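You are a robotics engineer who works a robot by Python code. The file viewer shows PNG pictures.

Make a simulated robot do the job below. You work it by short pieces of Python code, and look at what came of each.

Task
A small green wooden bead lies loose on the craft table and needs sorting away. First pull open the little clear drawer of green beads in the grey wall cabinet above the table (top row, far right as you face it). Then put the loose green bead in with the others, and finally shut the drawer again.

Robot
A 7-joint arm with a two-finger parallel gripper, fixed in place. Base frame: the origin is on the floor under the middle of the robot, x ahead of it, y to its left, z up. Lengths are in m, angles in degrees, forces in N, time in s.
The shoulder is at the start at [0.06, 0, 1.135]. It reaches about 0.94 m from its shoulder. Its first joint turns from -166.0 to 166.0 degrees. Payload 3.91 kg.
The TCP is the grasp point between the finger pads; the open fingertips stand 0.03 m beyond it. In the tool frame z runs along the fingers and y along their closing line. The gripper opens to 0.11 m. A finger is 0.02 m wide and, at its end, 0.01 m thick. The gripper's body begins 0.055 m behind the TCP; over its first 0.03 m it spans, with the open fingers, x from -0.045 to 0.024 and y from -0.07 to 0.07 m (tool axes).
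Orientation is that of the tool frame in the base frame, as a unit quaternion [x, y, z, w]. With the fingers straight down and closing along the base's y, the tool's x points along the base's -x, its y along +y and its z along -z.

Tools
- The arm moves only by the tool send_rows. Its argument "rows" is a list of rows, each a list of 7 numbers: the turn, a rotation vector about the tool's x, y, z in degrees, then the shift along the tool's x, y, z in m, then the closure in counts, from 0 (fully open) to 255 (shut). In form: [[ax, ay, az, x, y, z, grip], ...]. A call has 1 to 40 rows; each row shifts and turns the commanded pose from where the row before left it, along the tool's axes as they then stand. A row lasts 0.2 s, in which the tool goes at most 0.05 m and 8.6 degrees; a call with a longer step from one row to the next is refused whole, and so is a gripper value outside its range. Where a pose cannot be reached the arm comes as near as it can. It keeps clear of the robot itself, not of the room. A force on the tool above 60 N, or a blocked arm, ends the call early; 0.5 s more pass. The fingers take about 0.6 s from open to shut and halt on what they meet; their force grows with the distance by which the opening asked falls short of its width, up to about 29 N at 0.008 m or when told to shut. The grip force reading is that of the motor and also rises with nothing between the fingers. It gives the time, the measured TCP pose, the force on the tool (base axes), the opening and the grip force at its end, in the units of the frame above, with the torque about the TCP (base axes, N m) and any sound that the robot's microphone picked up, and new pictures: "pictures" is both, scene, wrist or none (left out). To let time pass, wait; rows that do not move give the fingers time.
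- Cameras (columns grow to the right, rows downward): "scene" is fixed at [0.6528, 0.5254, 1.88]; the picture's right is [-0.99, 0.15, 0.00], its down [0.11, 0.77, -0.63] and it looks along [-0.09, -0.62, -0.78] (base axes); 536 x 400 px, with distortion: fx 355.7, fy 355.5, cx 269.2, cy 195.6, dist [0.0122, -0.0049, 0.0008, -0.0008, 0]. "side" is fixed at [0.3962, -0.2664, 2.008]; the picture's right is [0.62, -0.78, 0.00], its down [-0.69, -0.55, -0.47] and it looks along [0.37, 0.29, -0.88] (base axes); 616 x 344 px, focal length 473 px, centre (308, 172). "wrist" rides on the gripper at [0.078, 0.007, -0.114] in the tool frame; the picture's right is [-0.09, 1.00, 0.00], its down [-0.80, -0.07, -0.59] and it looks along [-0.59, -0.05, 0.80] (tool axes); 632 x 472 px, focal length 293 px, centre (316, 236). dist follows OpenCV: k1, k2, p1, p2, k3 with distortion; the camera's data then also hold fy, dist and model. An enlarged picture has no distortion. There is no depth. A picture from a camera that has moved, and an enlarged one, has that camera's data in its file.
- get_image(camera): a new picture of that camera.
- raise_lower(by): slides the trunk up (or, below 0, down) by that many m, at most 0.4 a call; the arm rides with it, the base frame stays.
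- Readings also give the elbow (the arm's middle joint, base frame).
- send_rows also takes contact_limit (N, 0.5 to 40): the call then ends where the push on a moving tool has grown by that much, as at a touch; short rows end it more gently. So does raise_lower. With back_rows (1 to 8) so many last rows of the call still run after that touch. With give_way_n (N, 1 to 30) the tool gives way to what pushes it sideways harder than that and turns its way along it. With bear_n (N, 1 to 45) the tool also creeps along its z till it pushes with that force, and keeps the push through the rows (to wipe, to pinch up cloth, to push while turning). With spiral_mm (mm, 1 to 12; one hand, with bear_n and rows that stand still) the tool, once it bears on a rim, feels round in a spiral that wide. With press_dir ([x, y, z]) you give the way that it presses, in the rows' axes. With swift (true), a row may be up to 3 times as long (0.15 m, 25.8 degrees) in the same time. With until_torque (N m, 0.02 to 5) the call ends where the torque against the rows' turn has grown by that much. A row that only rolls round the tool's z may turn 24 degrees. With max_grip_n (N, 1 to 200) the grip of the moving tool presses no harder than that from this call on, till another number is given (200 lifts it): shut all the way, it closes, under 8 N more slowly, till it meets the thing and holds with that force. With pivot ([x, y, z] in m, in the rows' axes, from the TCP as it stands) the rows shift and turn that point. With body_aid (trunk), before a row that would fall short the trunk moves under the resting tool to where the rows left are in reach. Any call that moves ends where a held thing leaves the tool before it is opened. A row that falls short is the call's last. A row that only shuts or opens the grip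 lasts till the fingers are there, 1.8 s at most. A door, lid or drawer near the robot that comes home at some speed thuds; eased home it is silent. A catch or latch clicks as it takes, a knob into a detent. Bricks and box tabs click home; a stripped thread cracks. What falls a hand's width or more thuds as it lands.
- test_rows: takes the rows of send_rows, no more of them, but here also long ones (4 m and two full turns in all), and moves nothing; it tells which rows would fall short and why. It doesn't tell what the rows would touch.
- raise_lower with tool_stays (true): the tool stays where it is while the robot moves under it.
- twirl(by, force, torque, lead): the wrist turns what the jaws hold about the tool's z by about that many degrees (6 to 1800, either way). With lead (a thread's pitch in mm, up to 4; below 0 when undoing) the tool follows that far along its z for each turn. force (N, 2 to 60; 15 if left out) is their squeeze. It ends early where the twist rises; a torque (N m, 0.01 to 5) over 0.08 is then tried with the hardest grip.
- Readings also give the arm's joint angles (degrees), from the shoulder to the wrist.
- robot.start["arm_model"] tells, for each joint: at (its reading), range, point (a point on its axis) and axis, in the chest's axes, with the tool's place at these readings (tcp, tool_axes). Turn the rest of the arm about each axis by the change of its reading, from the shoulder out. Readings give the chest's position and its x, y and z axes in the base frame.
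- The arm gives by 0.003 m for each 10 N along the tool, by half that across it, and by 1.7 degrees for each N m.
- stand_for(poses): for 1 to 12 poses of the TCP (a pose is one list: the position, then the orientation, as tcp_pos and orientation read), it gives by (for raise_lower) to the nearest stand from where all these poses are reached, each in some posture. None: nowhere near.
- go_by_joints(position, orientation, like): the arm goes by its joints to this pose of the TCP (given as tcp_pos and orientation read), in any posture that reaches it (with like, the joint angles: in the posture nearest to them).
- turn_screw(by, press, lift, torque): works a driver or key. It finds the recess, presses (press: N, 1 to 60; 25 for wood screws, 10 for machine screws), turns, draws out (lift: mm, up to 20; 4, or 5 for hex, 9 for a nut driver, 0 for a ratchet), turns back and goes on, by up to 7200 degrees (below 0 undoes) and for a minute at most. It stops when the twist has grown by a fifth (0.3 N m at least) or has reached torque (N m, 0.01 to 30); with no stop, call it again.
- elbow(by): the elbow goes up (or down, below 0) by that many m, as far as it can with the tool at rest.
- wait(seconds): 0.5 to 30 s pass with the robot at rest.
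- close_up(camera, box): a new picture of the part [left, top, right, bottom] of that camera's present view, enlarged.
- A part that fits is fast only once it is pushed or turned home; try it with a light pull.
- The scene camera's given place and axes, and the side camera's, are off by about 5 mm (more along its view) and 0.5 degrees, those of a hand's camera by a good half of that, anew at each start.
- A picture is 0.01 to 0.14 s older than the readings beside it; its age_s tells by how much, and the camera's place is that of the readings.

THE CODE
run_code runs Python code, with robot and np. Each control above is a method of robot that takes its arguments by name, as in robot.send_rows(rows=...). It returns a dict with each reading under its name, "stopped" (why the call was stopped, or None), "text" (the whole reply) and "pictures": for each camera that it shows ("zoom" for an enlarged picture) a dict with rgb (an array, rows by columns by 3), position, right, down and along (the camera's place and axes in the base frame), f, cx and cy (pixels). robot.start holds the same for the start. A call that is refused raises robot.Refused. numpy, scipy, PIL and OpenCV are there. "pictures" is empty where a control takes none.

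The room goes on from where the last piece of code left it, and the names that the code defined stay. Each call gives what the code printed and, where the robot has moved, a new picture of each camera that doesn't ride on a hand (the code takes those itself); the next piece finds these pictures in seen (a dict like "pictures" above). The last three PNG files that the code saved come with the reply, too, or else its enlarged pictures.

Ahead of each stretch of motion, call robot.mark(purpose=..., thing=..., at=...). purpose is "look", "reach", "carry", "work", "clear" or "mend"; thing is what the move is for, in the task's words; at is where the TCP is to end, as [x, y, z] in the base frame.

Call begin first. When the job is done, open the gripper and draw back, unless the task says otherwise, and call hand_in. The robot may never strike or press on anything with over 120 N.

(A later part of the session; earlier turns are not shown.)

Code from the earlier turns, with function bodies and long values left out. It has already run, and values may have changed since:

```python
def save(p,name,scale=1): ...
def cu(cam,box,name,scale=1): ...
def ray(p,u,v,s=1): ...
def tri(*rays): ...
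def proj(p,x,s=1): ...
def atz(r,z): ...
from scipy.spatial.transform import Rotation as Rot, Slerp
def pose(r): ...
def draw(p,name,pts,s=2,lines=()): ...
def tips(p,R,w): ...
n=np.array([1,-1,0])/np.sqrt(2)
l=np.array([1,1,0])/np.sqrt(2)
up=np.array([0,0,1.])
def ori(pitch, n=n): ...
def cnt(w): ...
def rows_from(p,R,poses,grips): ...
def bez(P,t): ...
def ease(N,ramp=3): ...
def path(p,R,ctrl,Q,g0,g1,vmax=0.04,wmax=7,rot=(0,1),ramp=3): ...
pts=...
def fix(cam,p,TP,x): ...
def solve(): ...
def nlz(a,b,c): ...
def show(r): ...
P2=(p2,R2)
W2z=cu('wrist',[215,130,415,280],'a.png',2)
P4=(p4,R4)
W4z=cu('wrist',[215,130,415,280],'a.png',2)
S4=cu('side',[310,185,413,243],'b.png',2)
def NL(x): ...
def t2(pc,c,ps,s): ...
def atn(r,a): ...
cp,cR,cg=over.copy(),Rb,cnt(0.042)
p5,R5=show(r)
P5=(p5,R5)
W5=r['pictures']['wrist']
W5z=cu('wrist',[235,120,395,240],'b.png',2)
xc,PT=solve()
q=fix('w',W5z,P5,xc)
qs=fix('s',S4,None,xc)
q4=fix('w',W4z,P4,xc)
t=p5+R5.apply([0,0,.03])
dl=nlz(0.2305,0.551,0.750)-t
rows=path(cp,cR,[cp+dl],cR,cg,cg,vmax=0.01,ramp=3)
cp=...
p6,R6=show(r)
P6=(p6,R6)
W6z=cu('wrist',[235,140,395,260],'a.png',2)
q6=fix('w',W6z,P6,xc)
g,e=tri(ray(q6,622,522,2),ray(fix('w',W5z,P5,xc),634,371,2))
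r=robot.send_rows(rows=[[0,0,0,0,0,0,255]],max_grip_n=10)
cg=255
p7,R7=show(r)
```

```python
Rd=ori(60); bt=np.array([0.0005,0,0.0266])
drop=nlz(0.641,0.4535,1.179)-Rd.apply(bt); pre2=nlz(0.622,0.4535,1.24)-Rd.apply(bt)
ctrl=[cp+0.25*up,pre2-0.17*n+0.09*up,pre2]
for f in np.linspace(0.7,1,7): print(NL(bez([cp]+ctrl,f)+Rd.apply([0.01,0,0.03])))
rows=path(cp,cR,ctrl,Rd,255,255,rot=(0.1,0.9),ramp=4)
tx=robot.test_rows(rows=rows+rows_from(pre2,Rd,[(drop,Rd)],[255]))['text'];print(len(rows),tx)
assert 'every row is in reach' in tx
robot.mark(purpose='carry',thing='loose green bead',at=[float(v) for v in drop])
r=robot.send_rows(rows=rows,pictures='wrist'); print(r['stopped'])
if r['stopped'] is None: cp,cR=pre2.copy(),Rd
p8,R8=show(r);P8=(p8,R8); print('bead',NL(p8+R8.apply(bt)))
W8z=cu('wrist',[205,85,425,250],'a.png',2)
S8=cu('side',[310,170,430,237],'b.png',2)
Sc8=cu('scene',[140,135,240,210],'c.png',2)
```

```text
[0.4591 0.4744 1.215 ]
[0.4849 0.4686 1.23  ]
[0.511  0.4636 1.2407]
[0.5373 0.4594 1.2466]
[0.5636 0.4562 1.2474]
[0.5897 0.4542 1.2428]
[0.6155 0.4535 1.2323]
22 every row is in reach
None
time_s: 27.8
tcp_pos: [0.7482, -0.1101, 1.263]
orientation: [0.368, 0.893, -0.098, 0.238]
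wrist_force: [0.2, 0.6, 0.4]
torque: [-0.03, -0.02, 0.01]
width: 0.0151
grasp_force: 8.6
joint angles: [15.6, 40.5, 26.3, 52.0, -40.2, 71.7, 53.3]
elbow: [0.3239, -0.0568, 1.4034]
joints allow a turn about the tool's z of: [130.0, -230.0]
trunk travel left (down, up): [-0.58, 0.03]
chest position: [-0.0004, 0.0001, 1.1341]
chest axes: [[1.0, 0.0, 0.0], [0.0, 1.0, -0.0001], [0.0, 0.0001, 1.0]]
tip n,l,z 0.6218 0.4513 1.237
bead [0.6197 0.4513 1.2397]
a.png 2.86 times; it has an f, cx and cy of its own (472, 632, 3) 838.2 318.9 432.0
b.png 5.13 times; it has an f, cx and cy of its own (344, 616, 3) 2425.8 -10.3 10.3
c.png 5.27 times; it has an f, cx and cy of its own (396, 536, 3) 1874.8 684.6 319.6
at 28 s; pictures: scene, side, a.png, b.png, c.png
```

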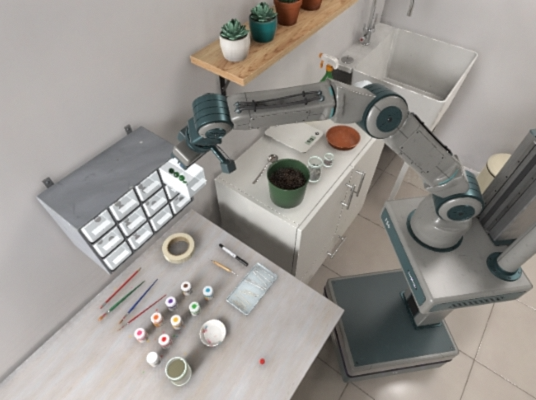

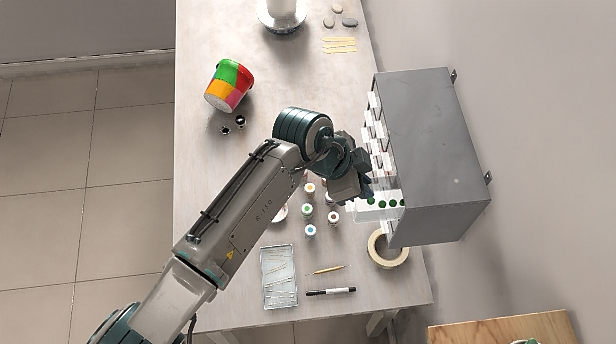

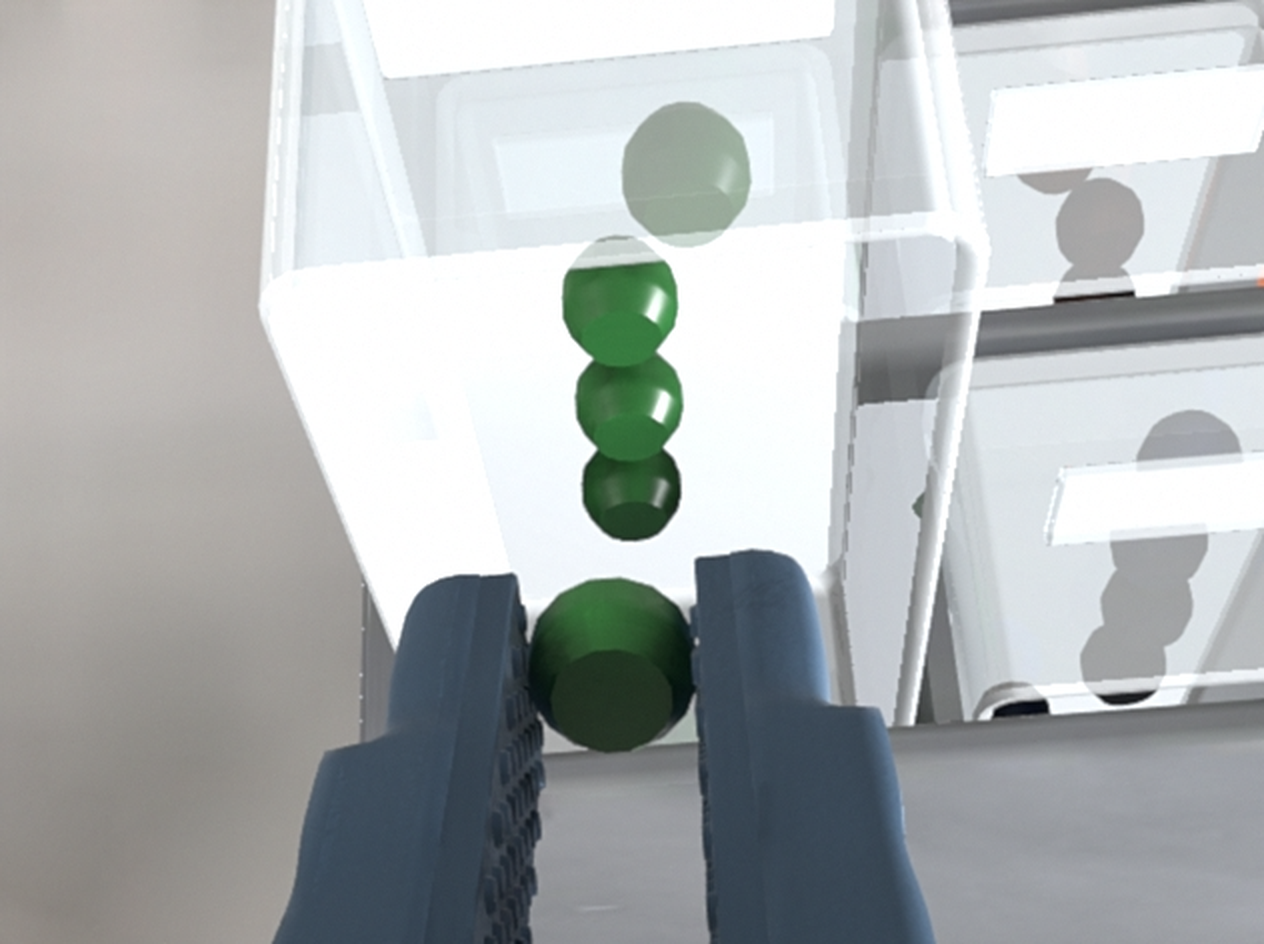

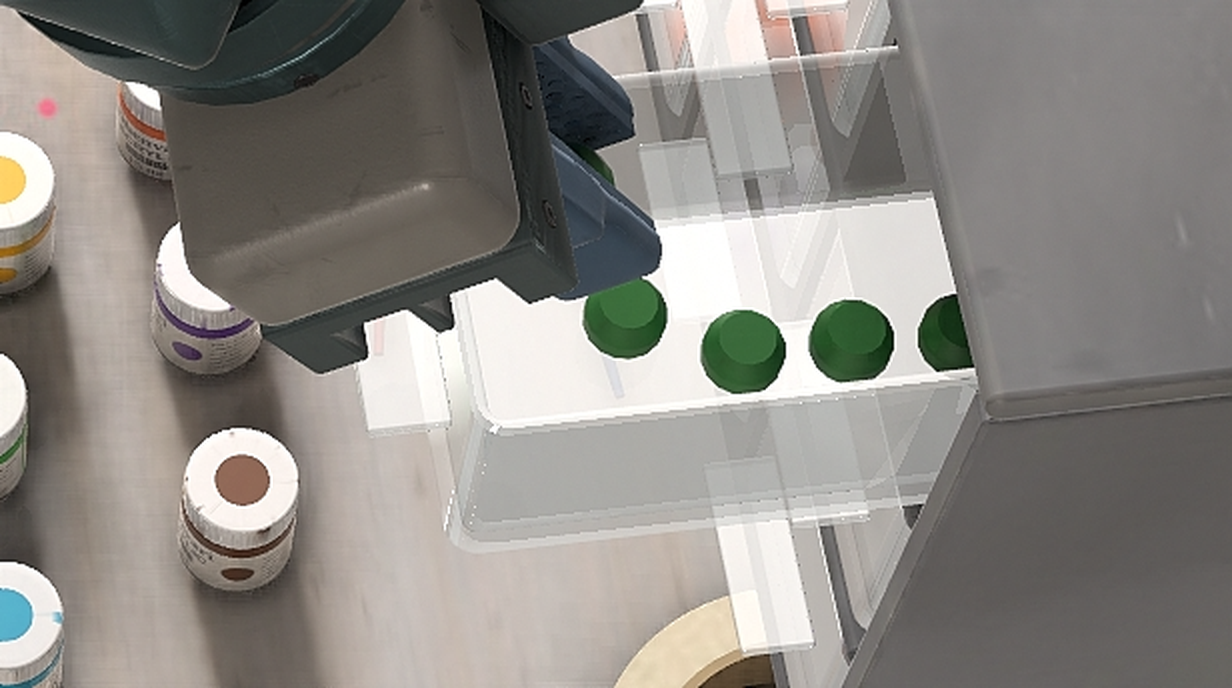

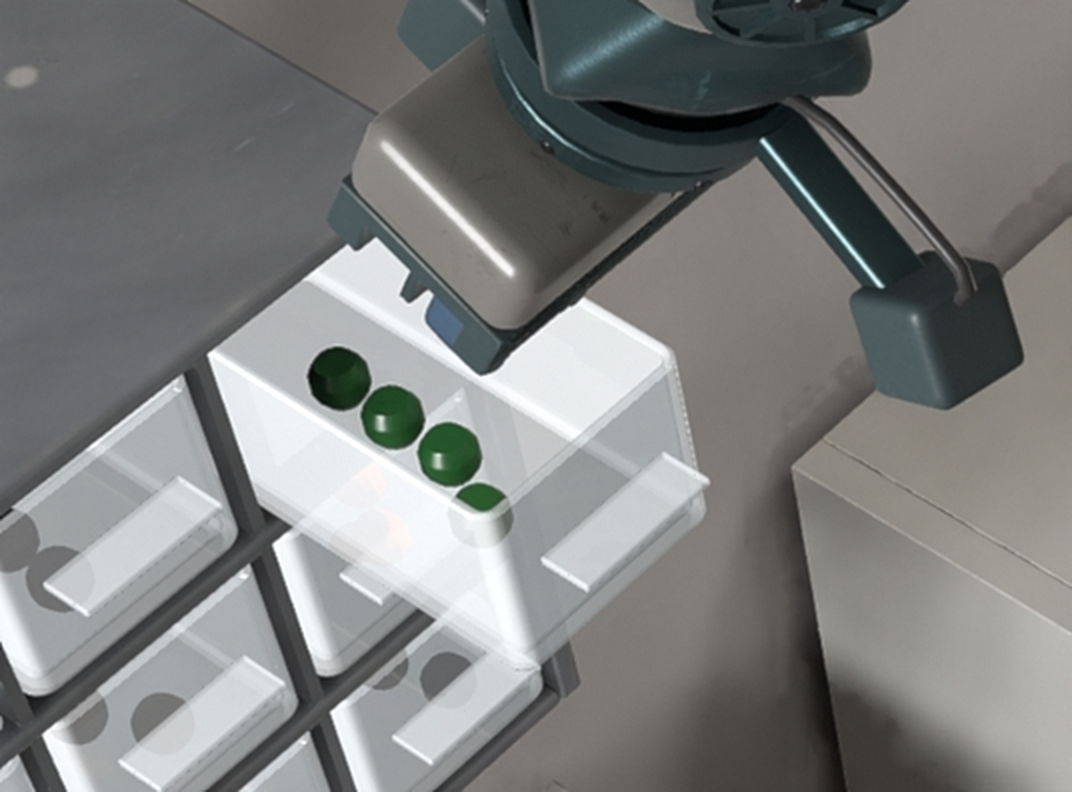

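```python
q8=fix('w',W8z,P8,xc)
a=NL(atz(ray(q8,262,312,2),1.209));b=NL(atz(ray(q8,988,262,2),1.209));c=NL(atz(ray(q8,620,264,2),1.209));print(a,b,c)
print('b1',NL(atz(ray(q8,686,174,2),1.159)),'b2',NL(atz(ray(q8,620,301,2),1.159)))
mid=(a[1]+b[1])/2; print(mid)
assert abs(mid-0.4543)<0.002 and abs(c[0]-0.601)<0.004
dl=nlz(0.641,mid-0.001,1.179)-(p8+R8.apply(bt))
rows=path(cp,cR,[cp+0.016*n+(dl@l)*l-0.025*up,cp+dl],cR,255,255,vmax=0.01,ramp=2)
r=robot.send_rows(rows=rows,contact_limit=4); print(r['stopped'])
if r['stopped'] is None: cp=cp+dl
p9,R9=show(r);P9=(p9,R9); print('bead',NL(p9+R9.apply(bt)))
W9z=cu('wrist',[175,120,455,330],'a.png',2)
S9=cu('side',[320,175,423,233],'b.png',2)
```

```text
[0.6039 0.4199 1.209 ] [0.6061 0.4877 1.209 ] [0.602  0.4537 1.209 ]
b1 [0.6406 0.4609 1.159 ] b2 [0.6617 0.4509 1.159 ]
0.4538
None
time_s: 31.6
tcp_pos: [0.7666, -0.1236, 1.2031]
orientation: [0.368, 0.893, -0.098, 0.238]
wrist_force: [-0.5, 0.0, -1.4]
torque: [0.0, 0.0, 0.0]
width: 0.0151
grasp_force: 8.5
joint angles: [16.0, 44.2, 24.2, 54.9, -41.0, 65.1, 55.3]
elbow: [0.3407, -0.0661, 1.3818]
joints allow a turn about the tool's z of: [130.0, -230.0]
trunk travel left (down, up): [-0.58, 0.03]
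chest position: [-0.0003, 0.0001, 1.1341]
chest axes: [[1.0, 0.0, -0.0001], [0.0, 1.0, -0.0001], [0.0001, 0.0001, 1.0]]
tip n,l,z 0.6444 0.4547 1.1771
bead [0.6423 0.4547 1.1798]
a.png 2.25 times; it has an f, cx and cy of its own (472, 632, 3) 658.6 318.2 260.7
b.png 5.93 times; it has an f, cx and cy of its own (344, 616, 3) 2802.8 -68.6 -17.8
at 32 s; pictures: scene, side, a.png, b.png
```

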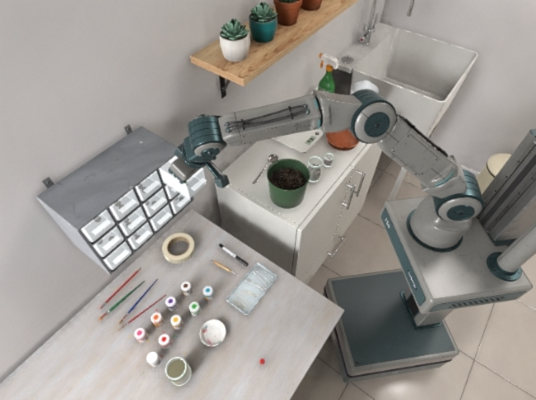

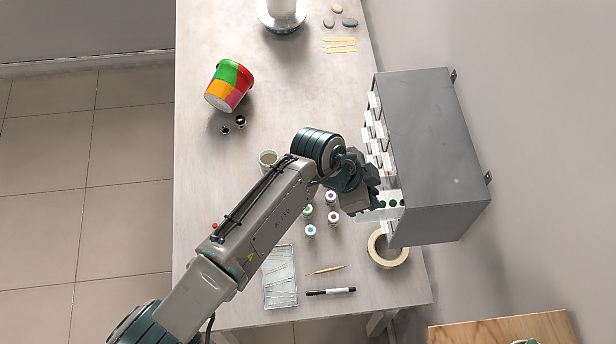

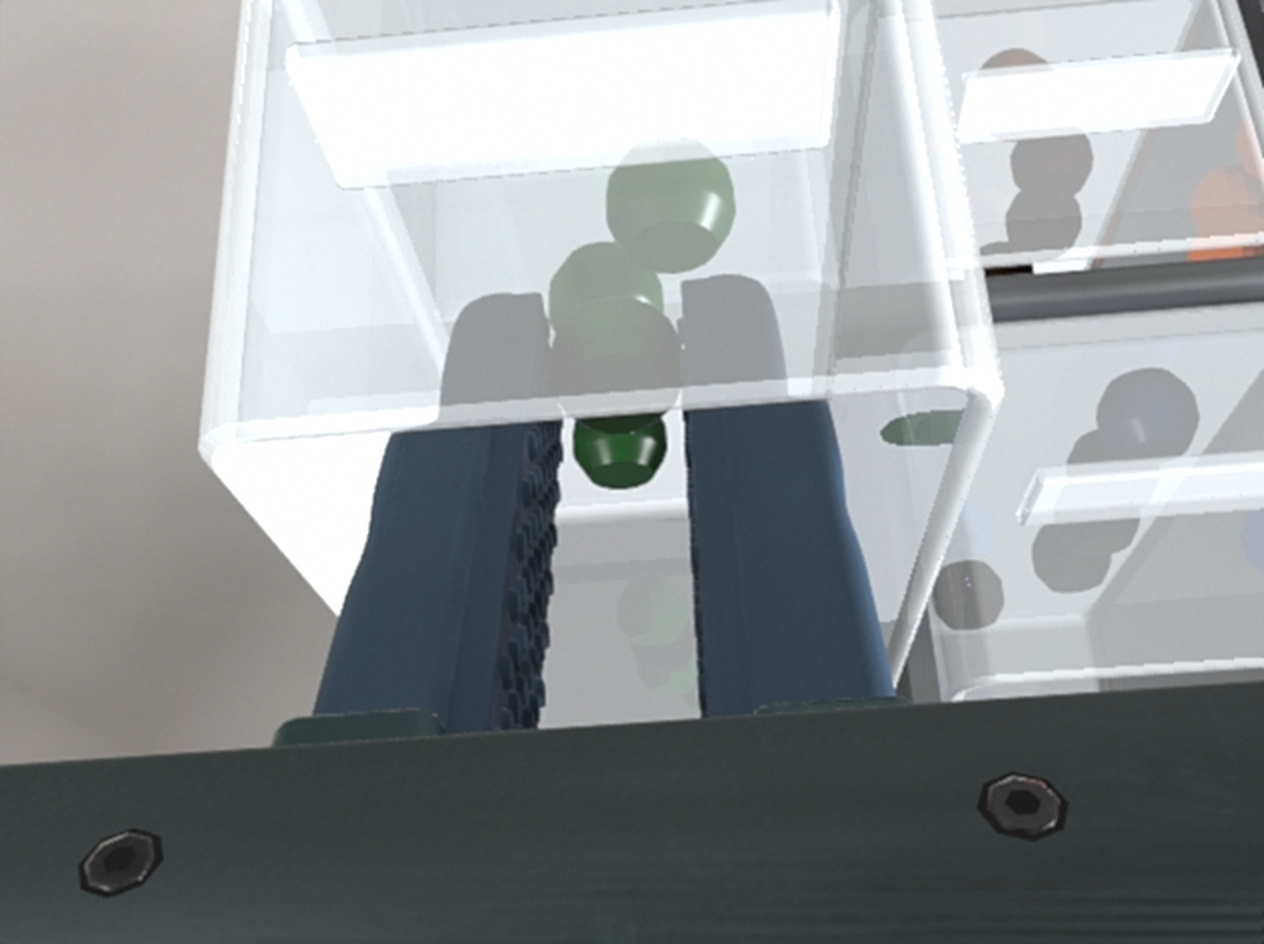

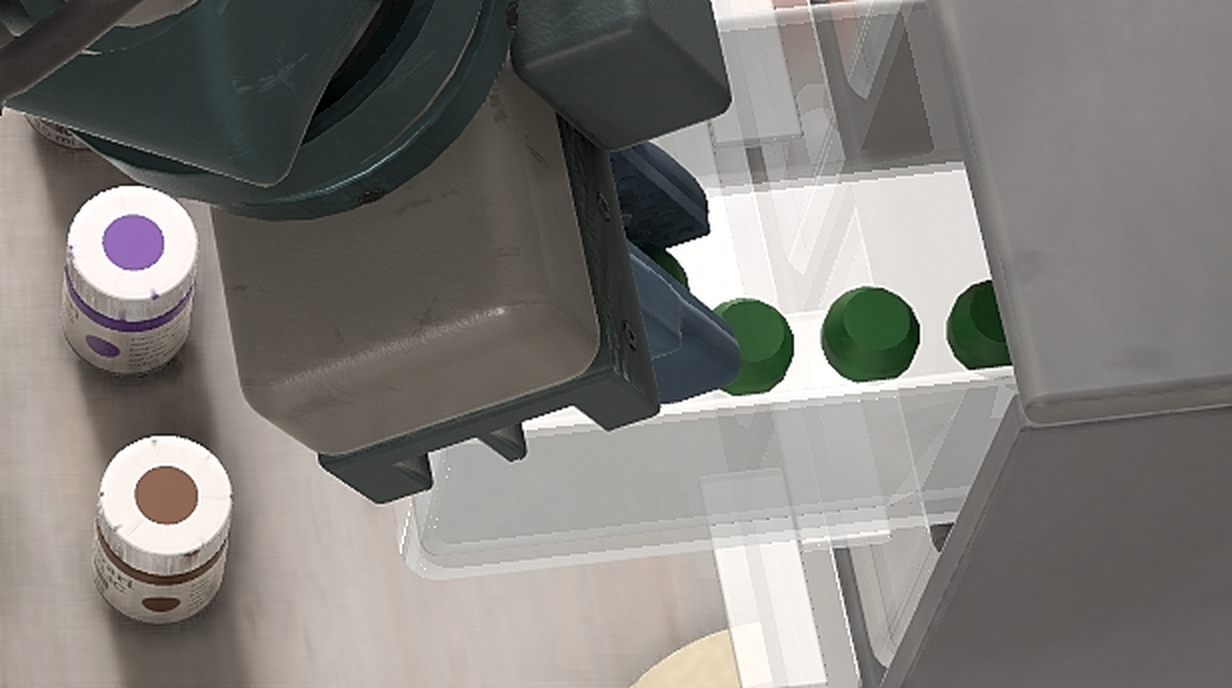

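```python
robot.mark(purpose='clear',thing='loose green bead (let go in the drawer)',at=[float(v) for v in pre2])
cg=cnt(0.022)
r=robot.send_rows(rows=[[0,0,0,0,0,0,cg]])
p10,R10=show(r);P10=(p10,R10)
W10z=cu('wrist',[175,90,455,300],'a.png',2)
S10=cu('side',[320,175,423,233],'b.png',2)
```

```text
time_s: 32.2
tcp_pos: [0.7667, -0.1235, 1.2029]
orientation: [0.368, 0.893, -0.098, 0.238]
wrist_force: [-0.3, -0.5, 0.4]
mean force: [-0.02, 0.31, -0.18]
torque: [0.02, 0.01, -0.03]
width: 0.0222
grasp_force: 0.1
joint angles: [15.9, 44.3, 24.2, 54.9, -41.0, 65.1, 55.3]
elbow: [0.3407, -0.0661, 1.3818]
joints allow a turn about the tool's z of: [130.0, -230.0]
trunk travel left (down, up): [-0.58, 0.03]
chest position: [-0.0003, 0.0, 1.1341]
chest axes: [[1.0, 0.0, -0.0001], [0.0, 1.0, 0.0], [0.0001, 0.0, 1.0]]
tip n,l,z 0.6444 0.4549 1.1769
a.png 2.25 times; it has an f, cx and cy of its own (472, 632, 3) 658.6 318.2 328.2
b.png 5.93 times; it has an f, cx and cy of its own (344, 616, 3) 2802.8 -68.6 -17.8
at 32 s; pictures: scene, side, a.png, b.png
```

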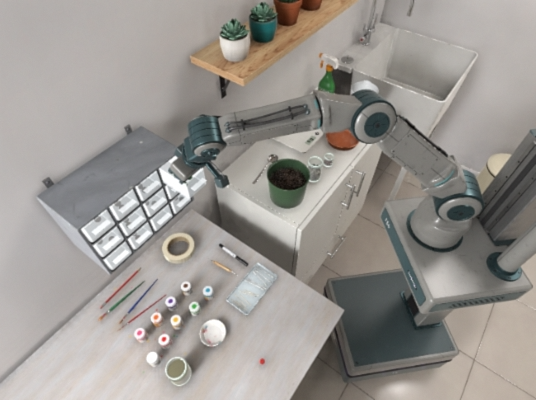

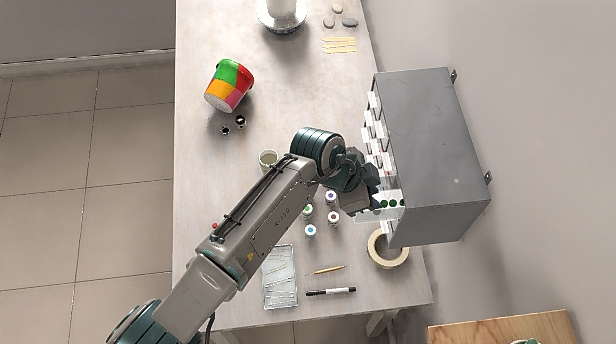

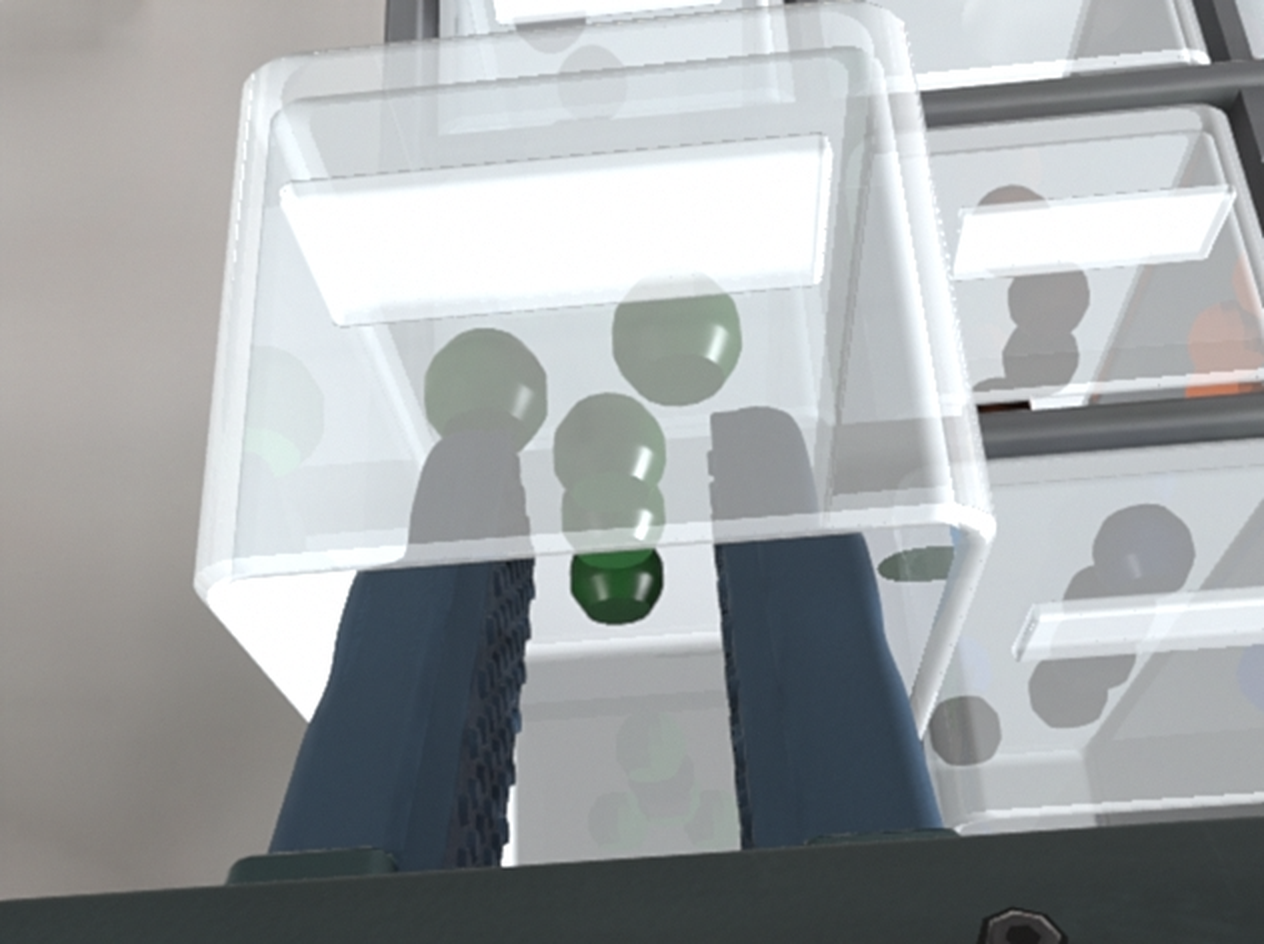

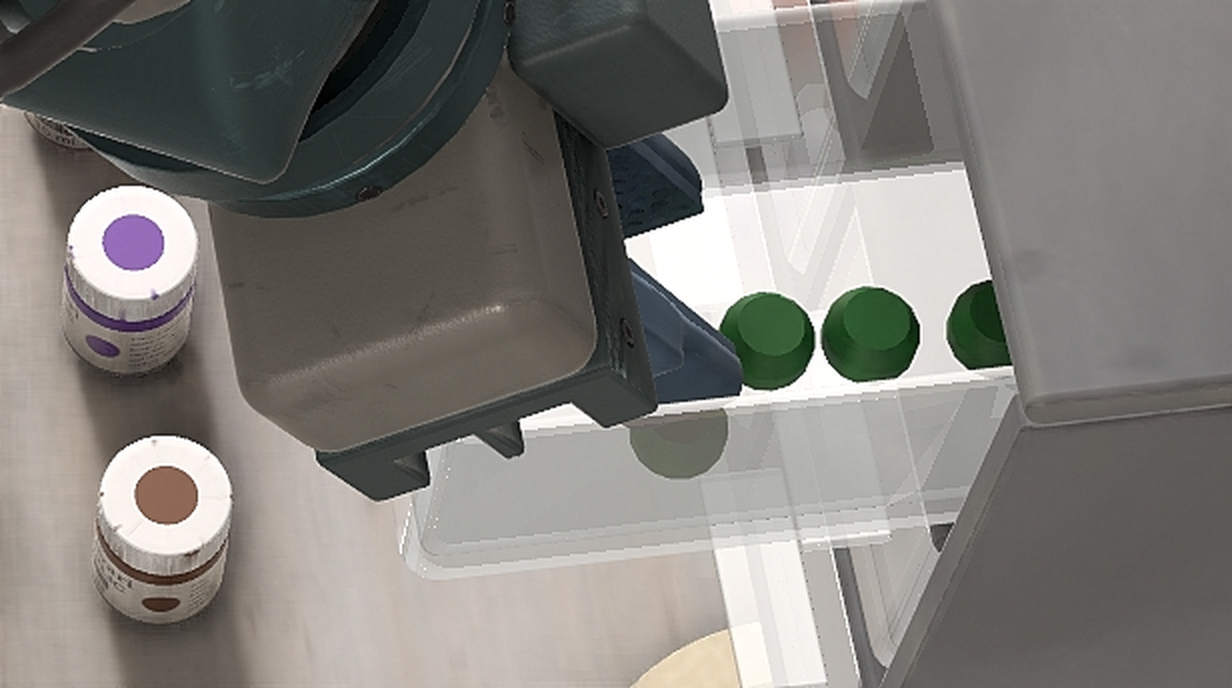

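```python
Rp=ori(20); TIP=np.array([0,0,.03])
t0=cp+cR.apply(TIP); L0=0.4545
C_=[t0,nlz(0.622,L0,1.275),nlz(0.575,L0,1.285),nlz(0.535,L0,1.19),nlz(0.567,L0,1.184)]
ts=np.linspace(0,1,400);X=np.array([bez(C_,t) for t in ts]);s=np.r_[0,np.cumsum(np.linalg.norm(np.diff(X,axis=0),axis=1))]
sl=Slerp([0,1],Rot.concatenate([cR,Rp]))
def at(f):
    Q=sl(float(np.clip((f-0.2)/0.75,0,1))); return bez(C_,np.interp(f*s[-1],s,ts))-Q.apply(TIP),Q
obst=[nlz(a,L0,z) for a in(0.598,0.602) for z in np.linspace(1.15,1.21,13)]+[nlz(0.583,L0,1.1855)]
mn=[]
for f in np.linspace(0,1,41):
    p,Q=at(f); o=Q.inv().apply(np.array(obst)-p)
    mn.append(np.hypot(np.maximum(abs(o[:,0])-0.0135,0),np.maximum(o[:,2]-0.03,0)).min())
print(np.round(mn,3),s[-1])
poses=[at(f) for f in ease(14,4)]
rows=rows_from(cp,cR,poses,[cg]*14); a=np.array(rows);print(np.linalg.norm(a[:,:3],axis=1).max(),np.linalg.norm(a[:,3:6],axis=1).max())
tx=robot.test_rows(rows=rows+rows_from(*poses[-1],[(poses[-1][0]+0.11*n,Rp)],[cg]))['text'];print(tx)
assert min(mn)>0.007 and 'every row is in reach' in tx
robot.mark(purpose='reach',thing='little clear drawer of green beads (its pull tab, to shut it)',at=[float(v) for v in poses[-1][0]])
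r=robot.send_rows(rows=rows); print(r['stopped'])
if r['stopped'] is None: cp,cR=poses[-1]
p11,R11=show(r);P11=(p11,R11)
W11z=cu('wrist',[215,130,415,280],'a.png',2)
S11=cu('side',[310,175,413,233],'b.png',2)
Sc11=cu('scene',[140,140,230,207],'c.png',2)
```

```text
[0.007 0.009 0.01  0.011 0.012 0.013 0.014 0.015 0.015 0.016 0.016 0.016
 0.017 0.018 0.019 0.021 0.024 0.026 0.028 0.03  0.032 0.033 0.035 0.035
 0.036 0.037 0.037 0.038 0.038 0.038 0.038 0.037 0.035 0.034 0.033 0.031
 0.029 0.027 0.023 0.019 0.015] 0.18494032428486848
5.228758169934645 0.020806216607821375
every row is in reach
None
time_s: 35.6
tcp_pos: [0.7009, -0.0591, 1.1936]
orientation: [0.313, 0.758, -0.218, 0.529]
wrist_force: [-0.3, 0.0, -0.4]
torque: [0.01, -0.01, 0.02]
width: 0.0222
grasp_force: 0.0
joint angles: [-3.8, 28.3, 6.4, 100.1, -97.3, 51.7, 123.2]
elbow: [0.2721, 0.0184, 1.4538]
joints allow a turn about the tool's z of: [50.0, -290.0]
trunk travel left (down, up): [-0.58, 0.03]
chest position: [-0.0002, 0.0001, 1.134]
chest axes: [[1.0, 0.0, -0.0002], [0.0, 1.0, -0.0001], [0.0002, 0.0001, 1.0]]
tip n,l,z 0.5656 0.4539 1.1832
a.png 3.15 times; it has an f, cx and cy of its own (472, 632, 3) 922.1 319.1 333.5
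b.png 5.93 times; it has an f, cx and cy of its own (344, 616, 3) 2802.8 -9.3 -17.8
c.png 5.91 times; it has an f, cx and cy of its own (396, 536, 3) 2100.5 764.1 328.4
at 36 s; pictures: scene, side, a.png, b.png, c.png
```

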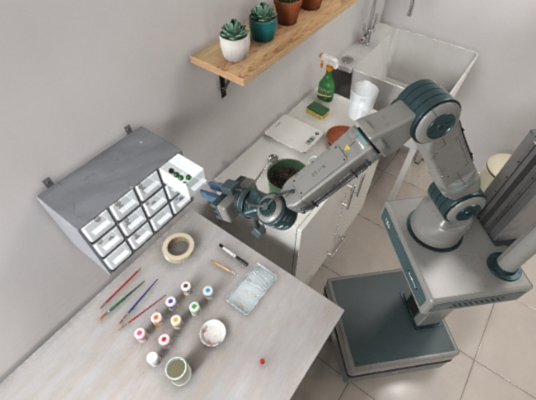

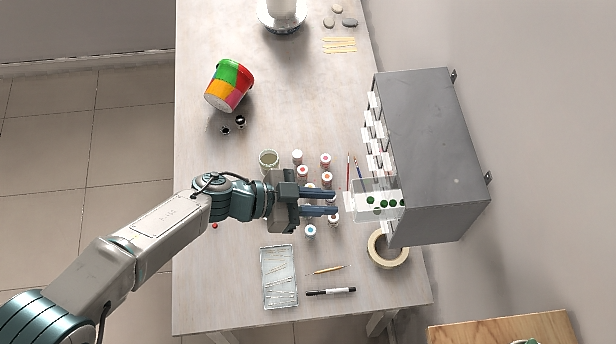

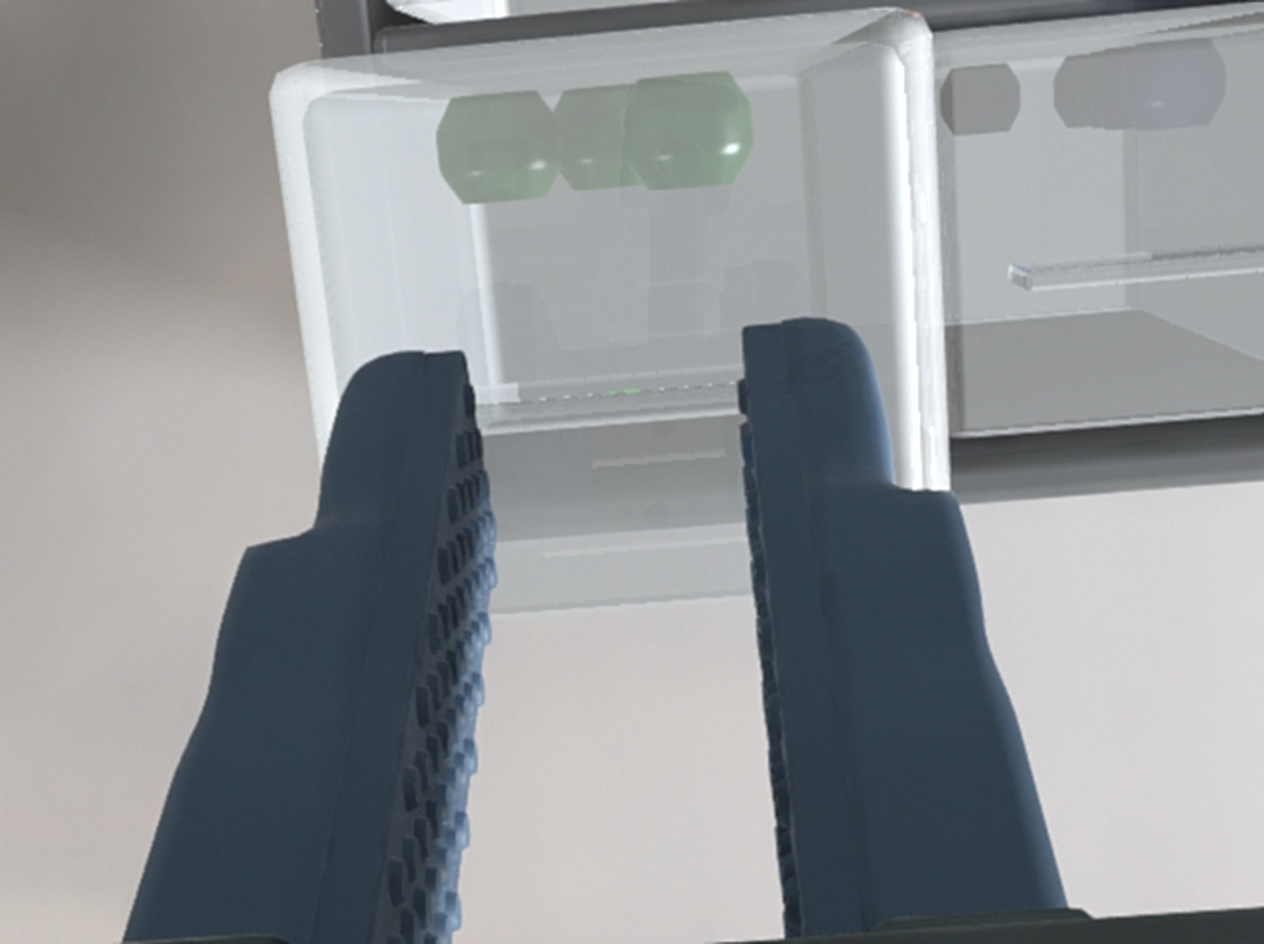

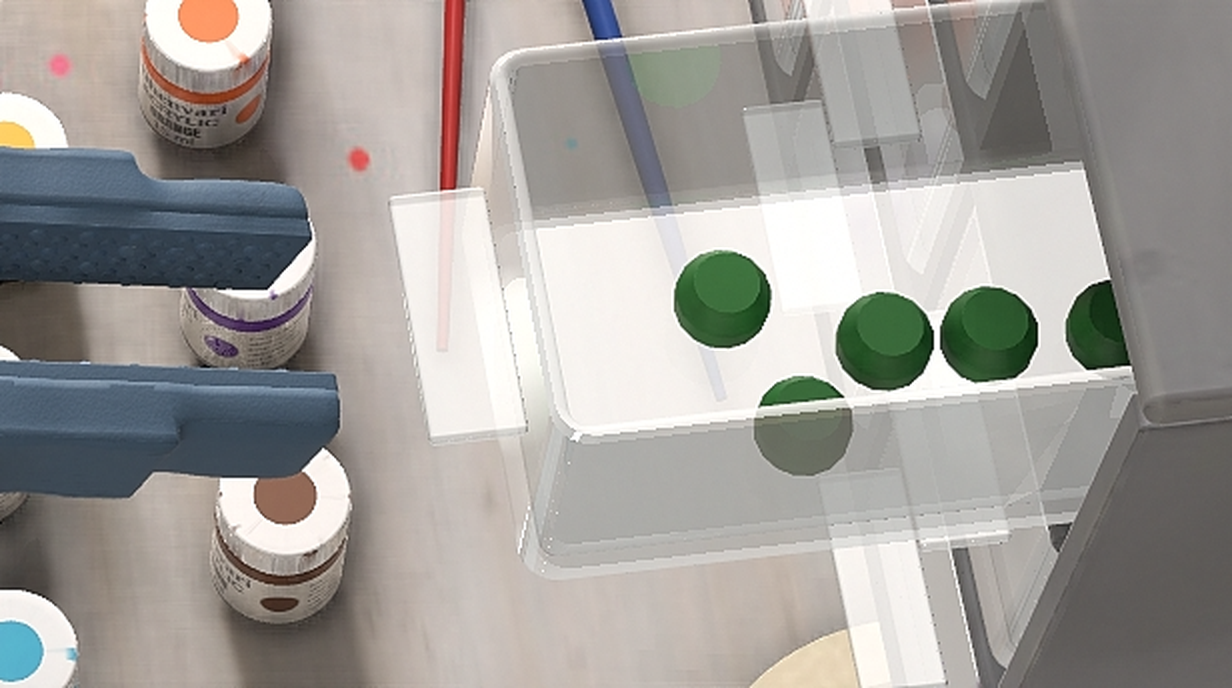

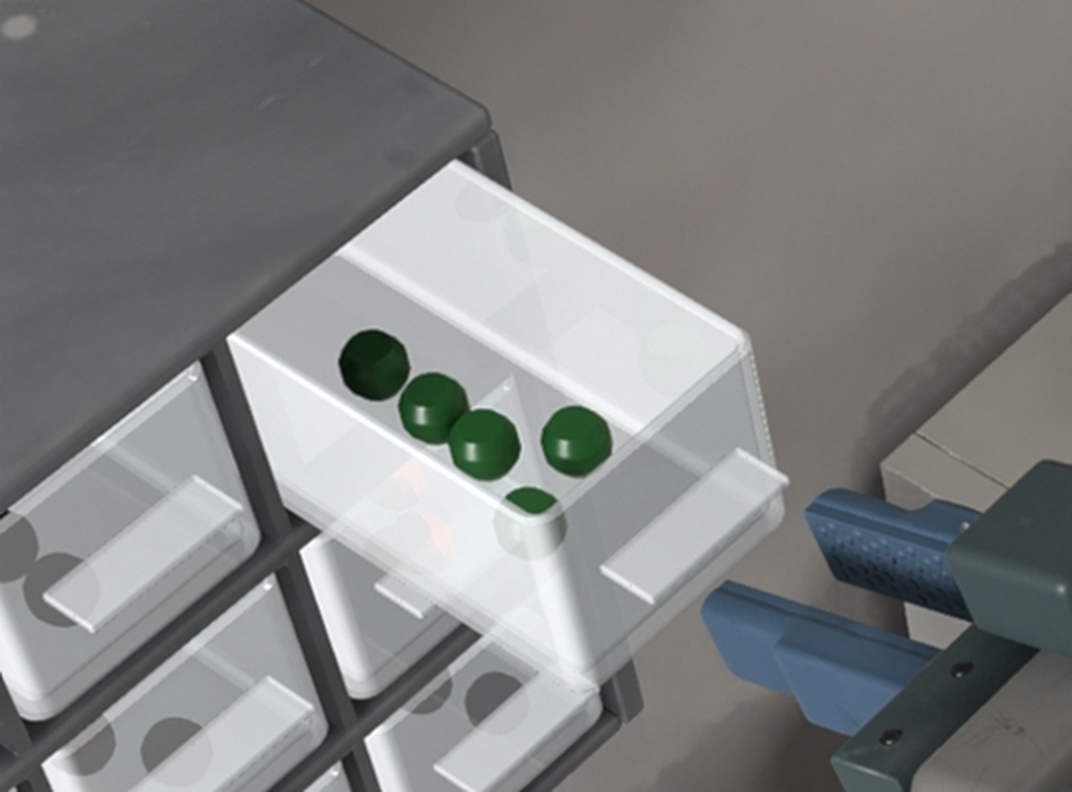

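```python
steps=[0.002,0.004]+[0.005]*19+[0.002]+[0.001]*7
cs=np.cumsum(steps)
poses=[(cp+c*n,cR) for c in cs]
robot.mark(purpose='work',thing='little clear drawer of green beads (push shut)',at=[float(v) for v in p11+0.108*n])
r=robot.send_rows(rows=rows_from(cp,cR,poses,[cg]*len(poses)),contact_limit=5); print(r['stopped'])
p12,R12=show(r);P12=(p12,R12)
A2=cu('scene',[135,135,225,202],'a.png',2)
F2=cu('side',[345,160,448,218],'b.png',2)
W12z=cu('wrist',[205,100,425,265],'c.png',2)
```

```text
stopped in row 29: the force on the tool changed by as much as was asked; the commanded pose now lies on the row's line, as far along as the tool got
time_s: 42.0
tcp_pos: [0.7767, -0.134, 1.1937]
orientation: [0.313, 0.759, -0.218, 0.528]
wrist_force: [-2.3, 0.9, 0.2]
torque: [0.05, 0.03, -0.05]
width: 0.0223
grasp_force: 0.2
joint angles: [2.6, 37.5, 4.1, 83.6, -95.7, 43.4, 114.2]
elbow: [0.3203, -0.0111, 1.4138]
joints allow a turn about the tool's z of: [60.0, -280.0]
trunk travel left (down, up): [-0.58, 0.03]
chest position: [-0.0005, 0.0002, 1.134]
chest axes: [[1.0, 0.0, 0.0001], [0.0, 1.0, -0.0002], [-0.0001, 0.0002, 1.0]]
heard: click
stopped in row 29: the force on the tool changed by as much as was asked; the commanded pose now lies on the row's line, as far along as the tool got
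tip n,l,z 0.6721 0.4545 1.1833
a.png 5.90 times; it has an f, cx and cy of its own (396, 536, 3) 2098.0 793.1 357.6
b.png 5.93 times; it has an f, cx and cy of its own (344, 616, 3) 2802.8 -216.9 71.2
c.png 2.86 times; it has an f, cx and cy of its own (472, 632, 3) 838.2 318.9 389.0
at 42 s; pictures: scene, side, a.png, b.png, c.png
```

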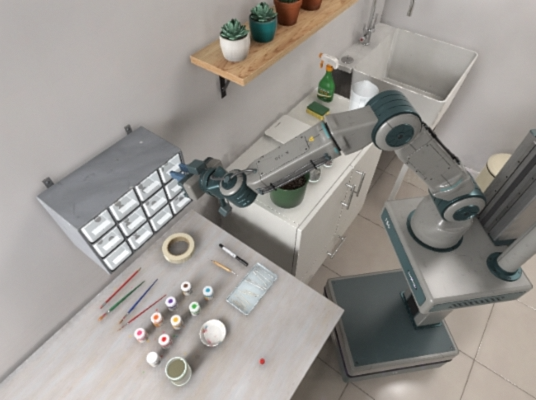

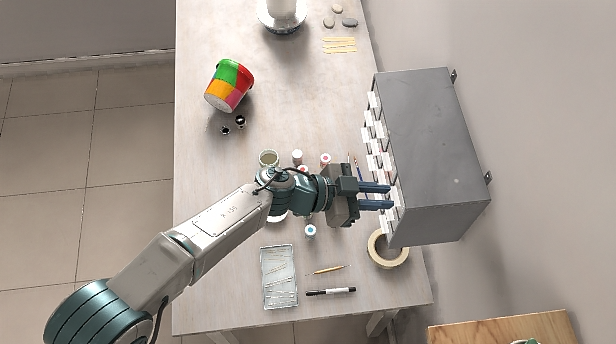

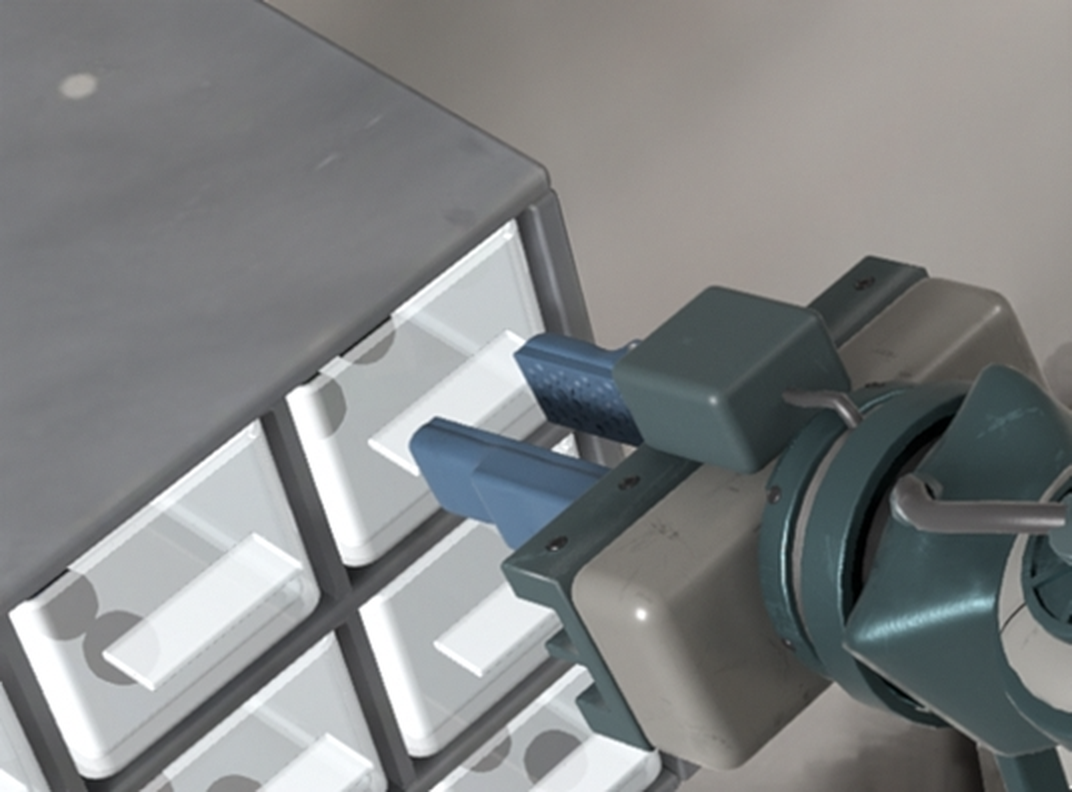

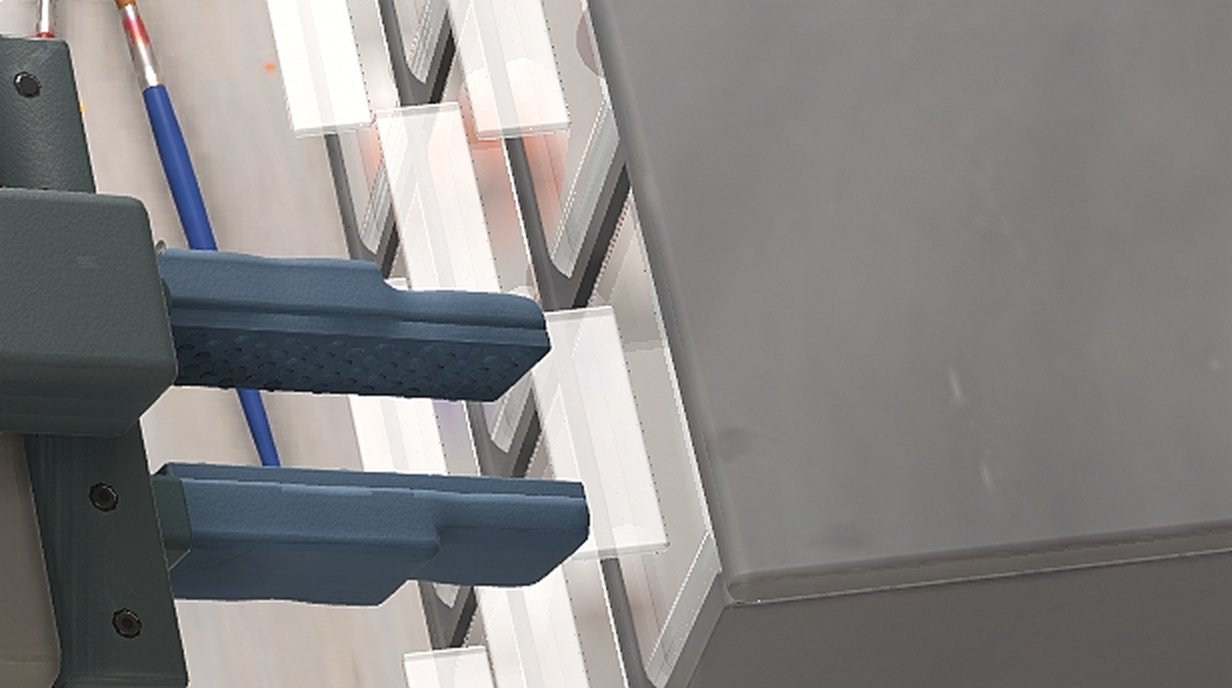

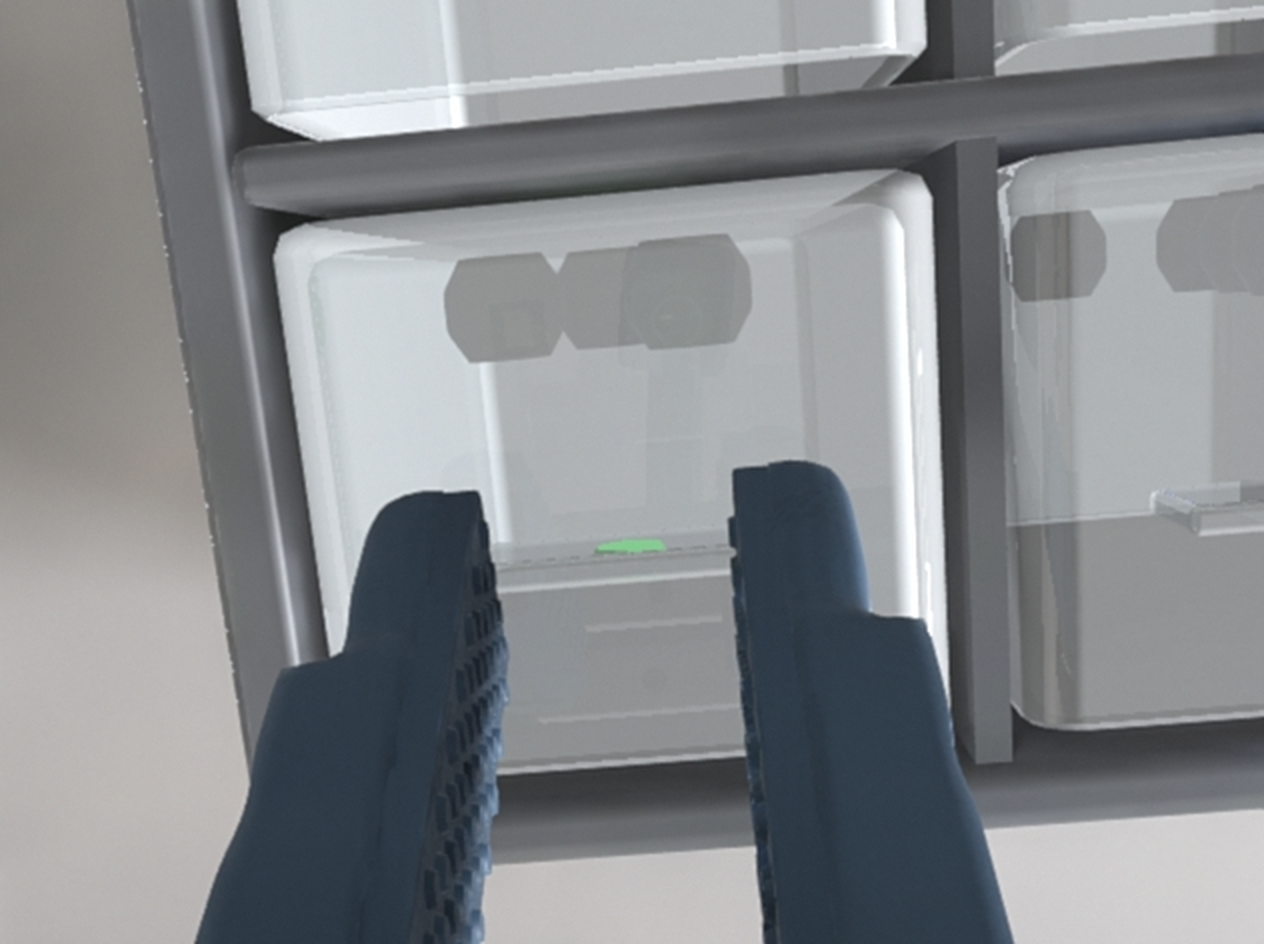

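```python
cp=p12.copy(); end=cp-0.17*n+0.04*up
rows=path(cp,cR,[cp-0.08*n,end],cR,cg,cg)
for i,row in enumerate(rows): row[6]=float(cg if i<2 else max(0,round(cg*(1-(i-1)/3))))
tx=robot.test_rows(rows=rows)['text'];print(len(rows),tx); assert 'every row is in reach' in tx
robot.mark(purpose='clear',thing='little clear drawer of green beads',at=[float(v) for v in end])
r=robot.send_rows(rows=rows); show(r)
A3=cu('scene',[135,135,225,202],'a.png',2)
F3=cu('side',[345,160,448,218],'b.png',2)
I3=cu('scene',[90,225,350,400],'c.png',2)
```

```text
8 every row is in reach
time_s: 44.0
tcp_pos: [0.6552, -0.0161, 1.2334]
orientation: [0.315, 0.757, -0.22, 0.529]
wrist_force: [1.1, 0.3, -0.8]
torque: [0.0, 0.0, 0.0]
width: 0.1099
grasp_force: 0.1
joint angles: [-8.4, 20.6, 7.8, 105.0, -91.3, 56.6, 120.0]
elbow: [0.2273, 0.0305, 1.4774]
joints allow a turn about the tool's z of: [50.0, -290.0]
trunk travel left (down, up): [-0.58, 0.03]
chest position: [-0.0003, 0.0001, 1.134]
chest axes: [[1.0, 0.0001, -0.0001], [-0.0001, 1.0, -0.0001], [0.0001, 0.0001, 1.0]]
tip n,l,z 0.5029 0.4518 1.2231
a.png 5.90 times; it has an f, cx and cy of its own (396, 536, 3) 2098.0 793.1 357.6
b.png 5.93 times; it has an f, cx and cy of its own (344, 616, 3) 2802.8 -216.9 71.2
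c.png 2.07 times; it has an f, cx and cy of its own (396, 536, 3) 735.4 368.8 -26.5
at 44 s; pictures: scene, side, a.png, b.png, c.png
```

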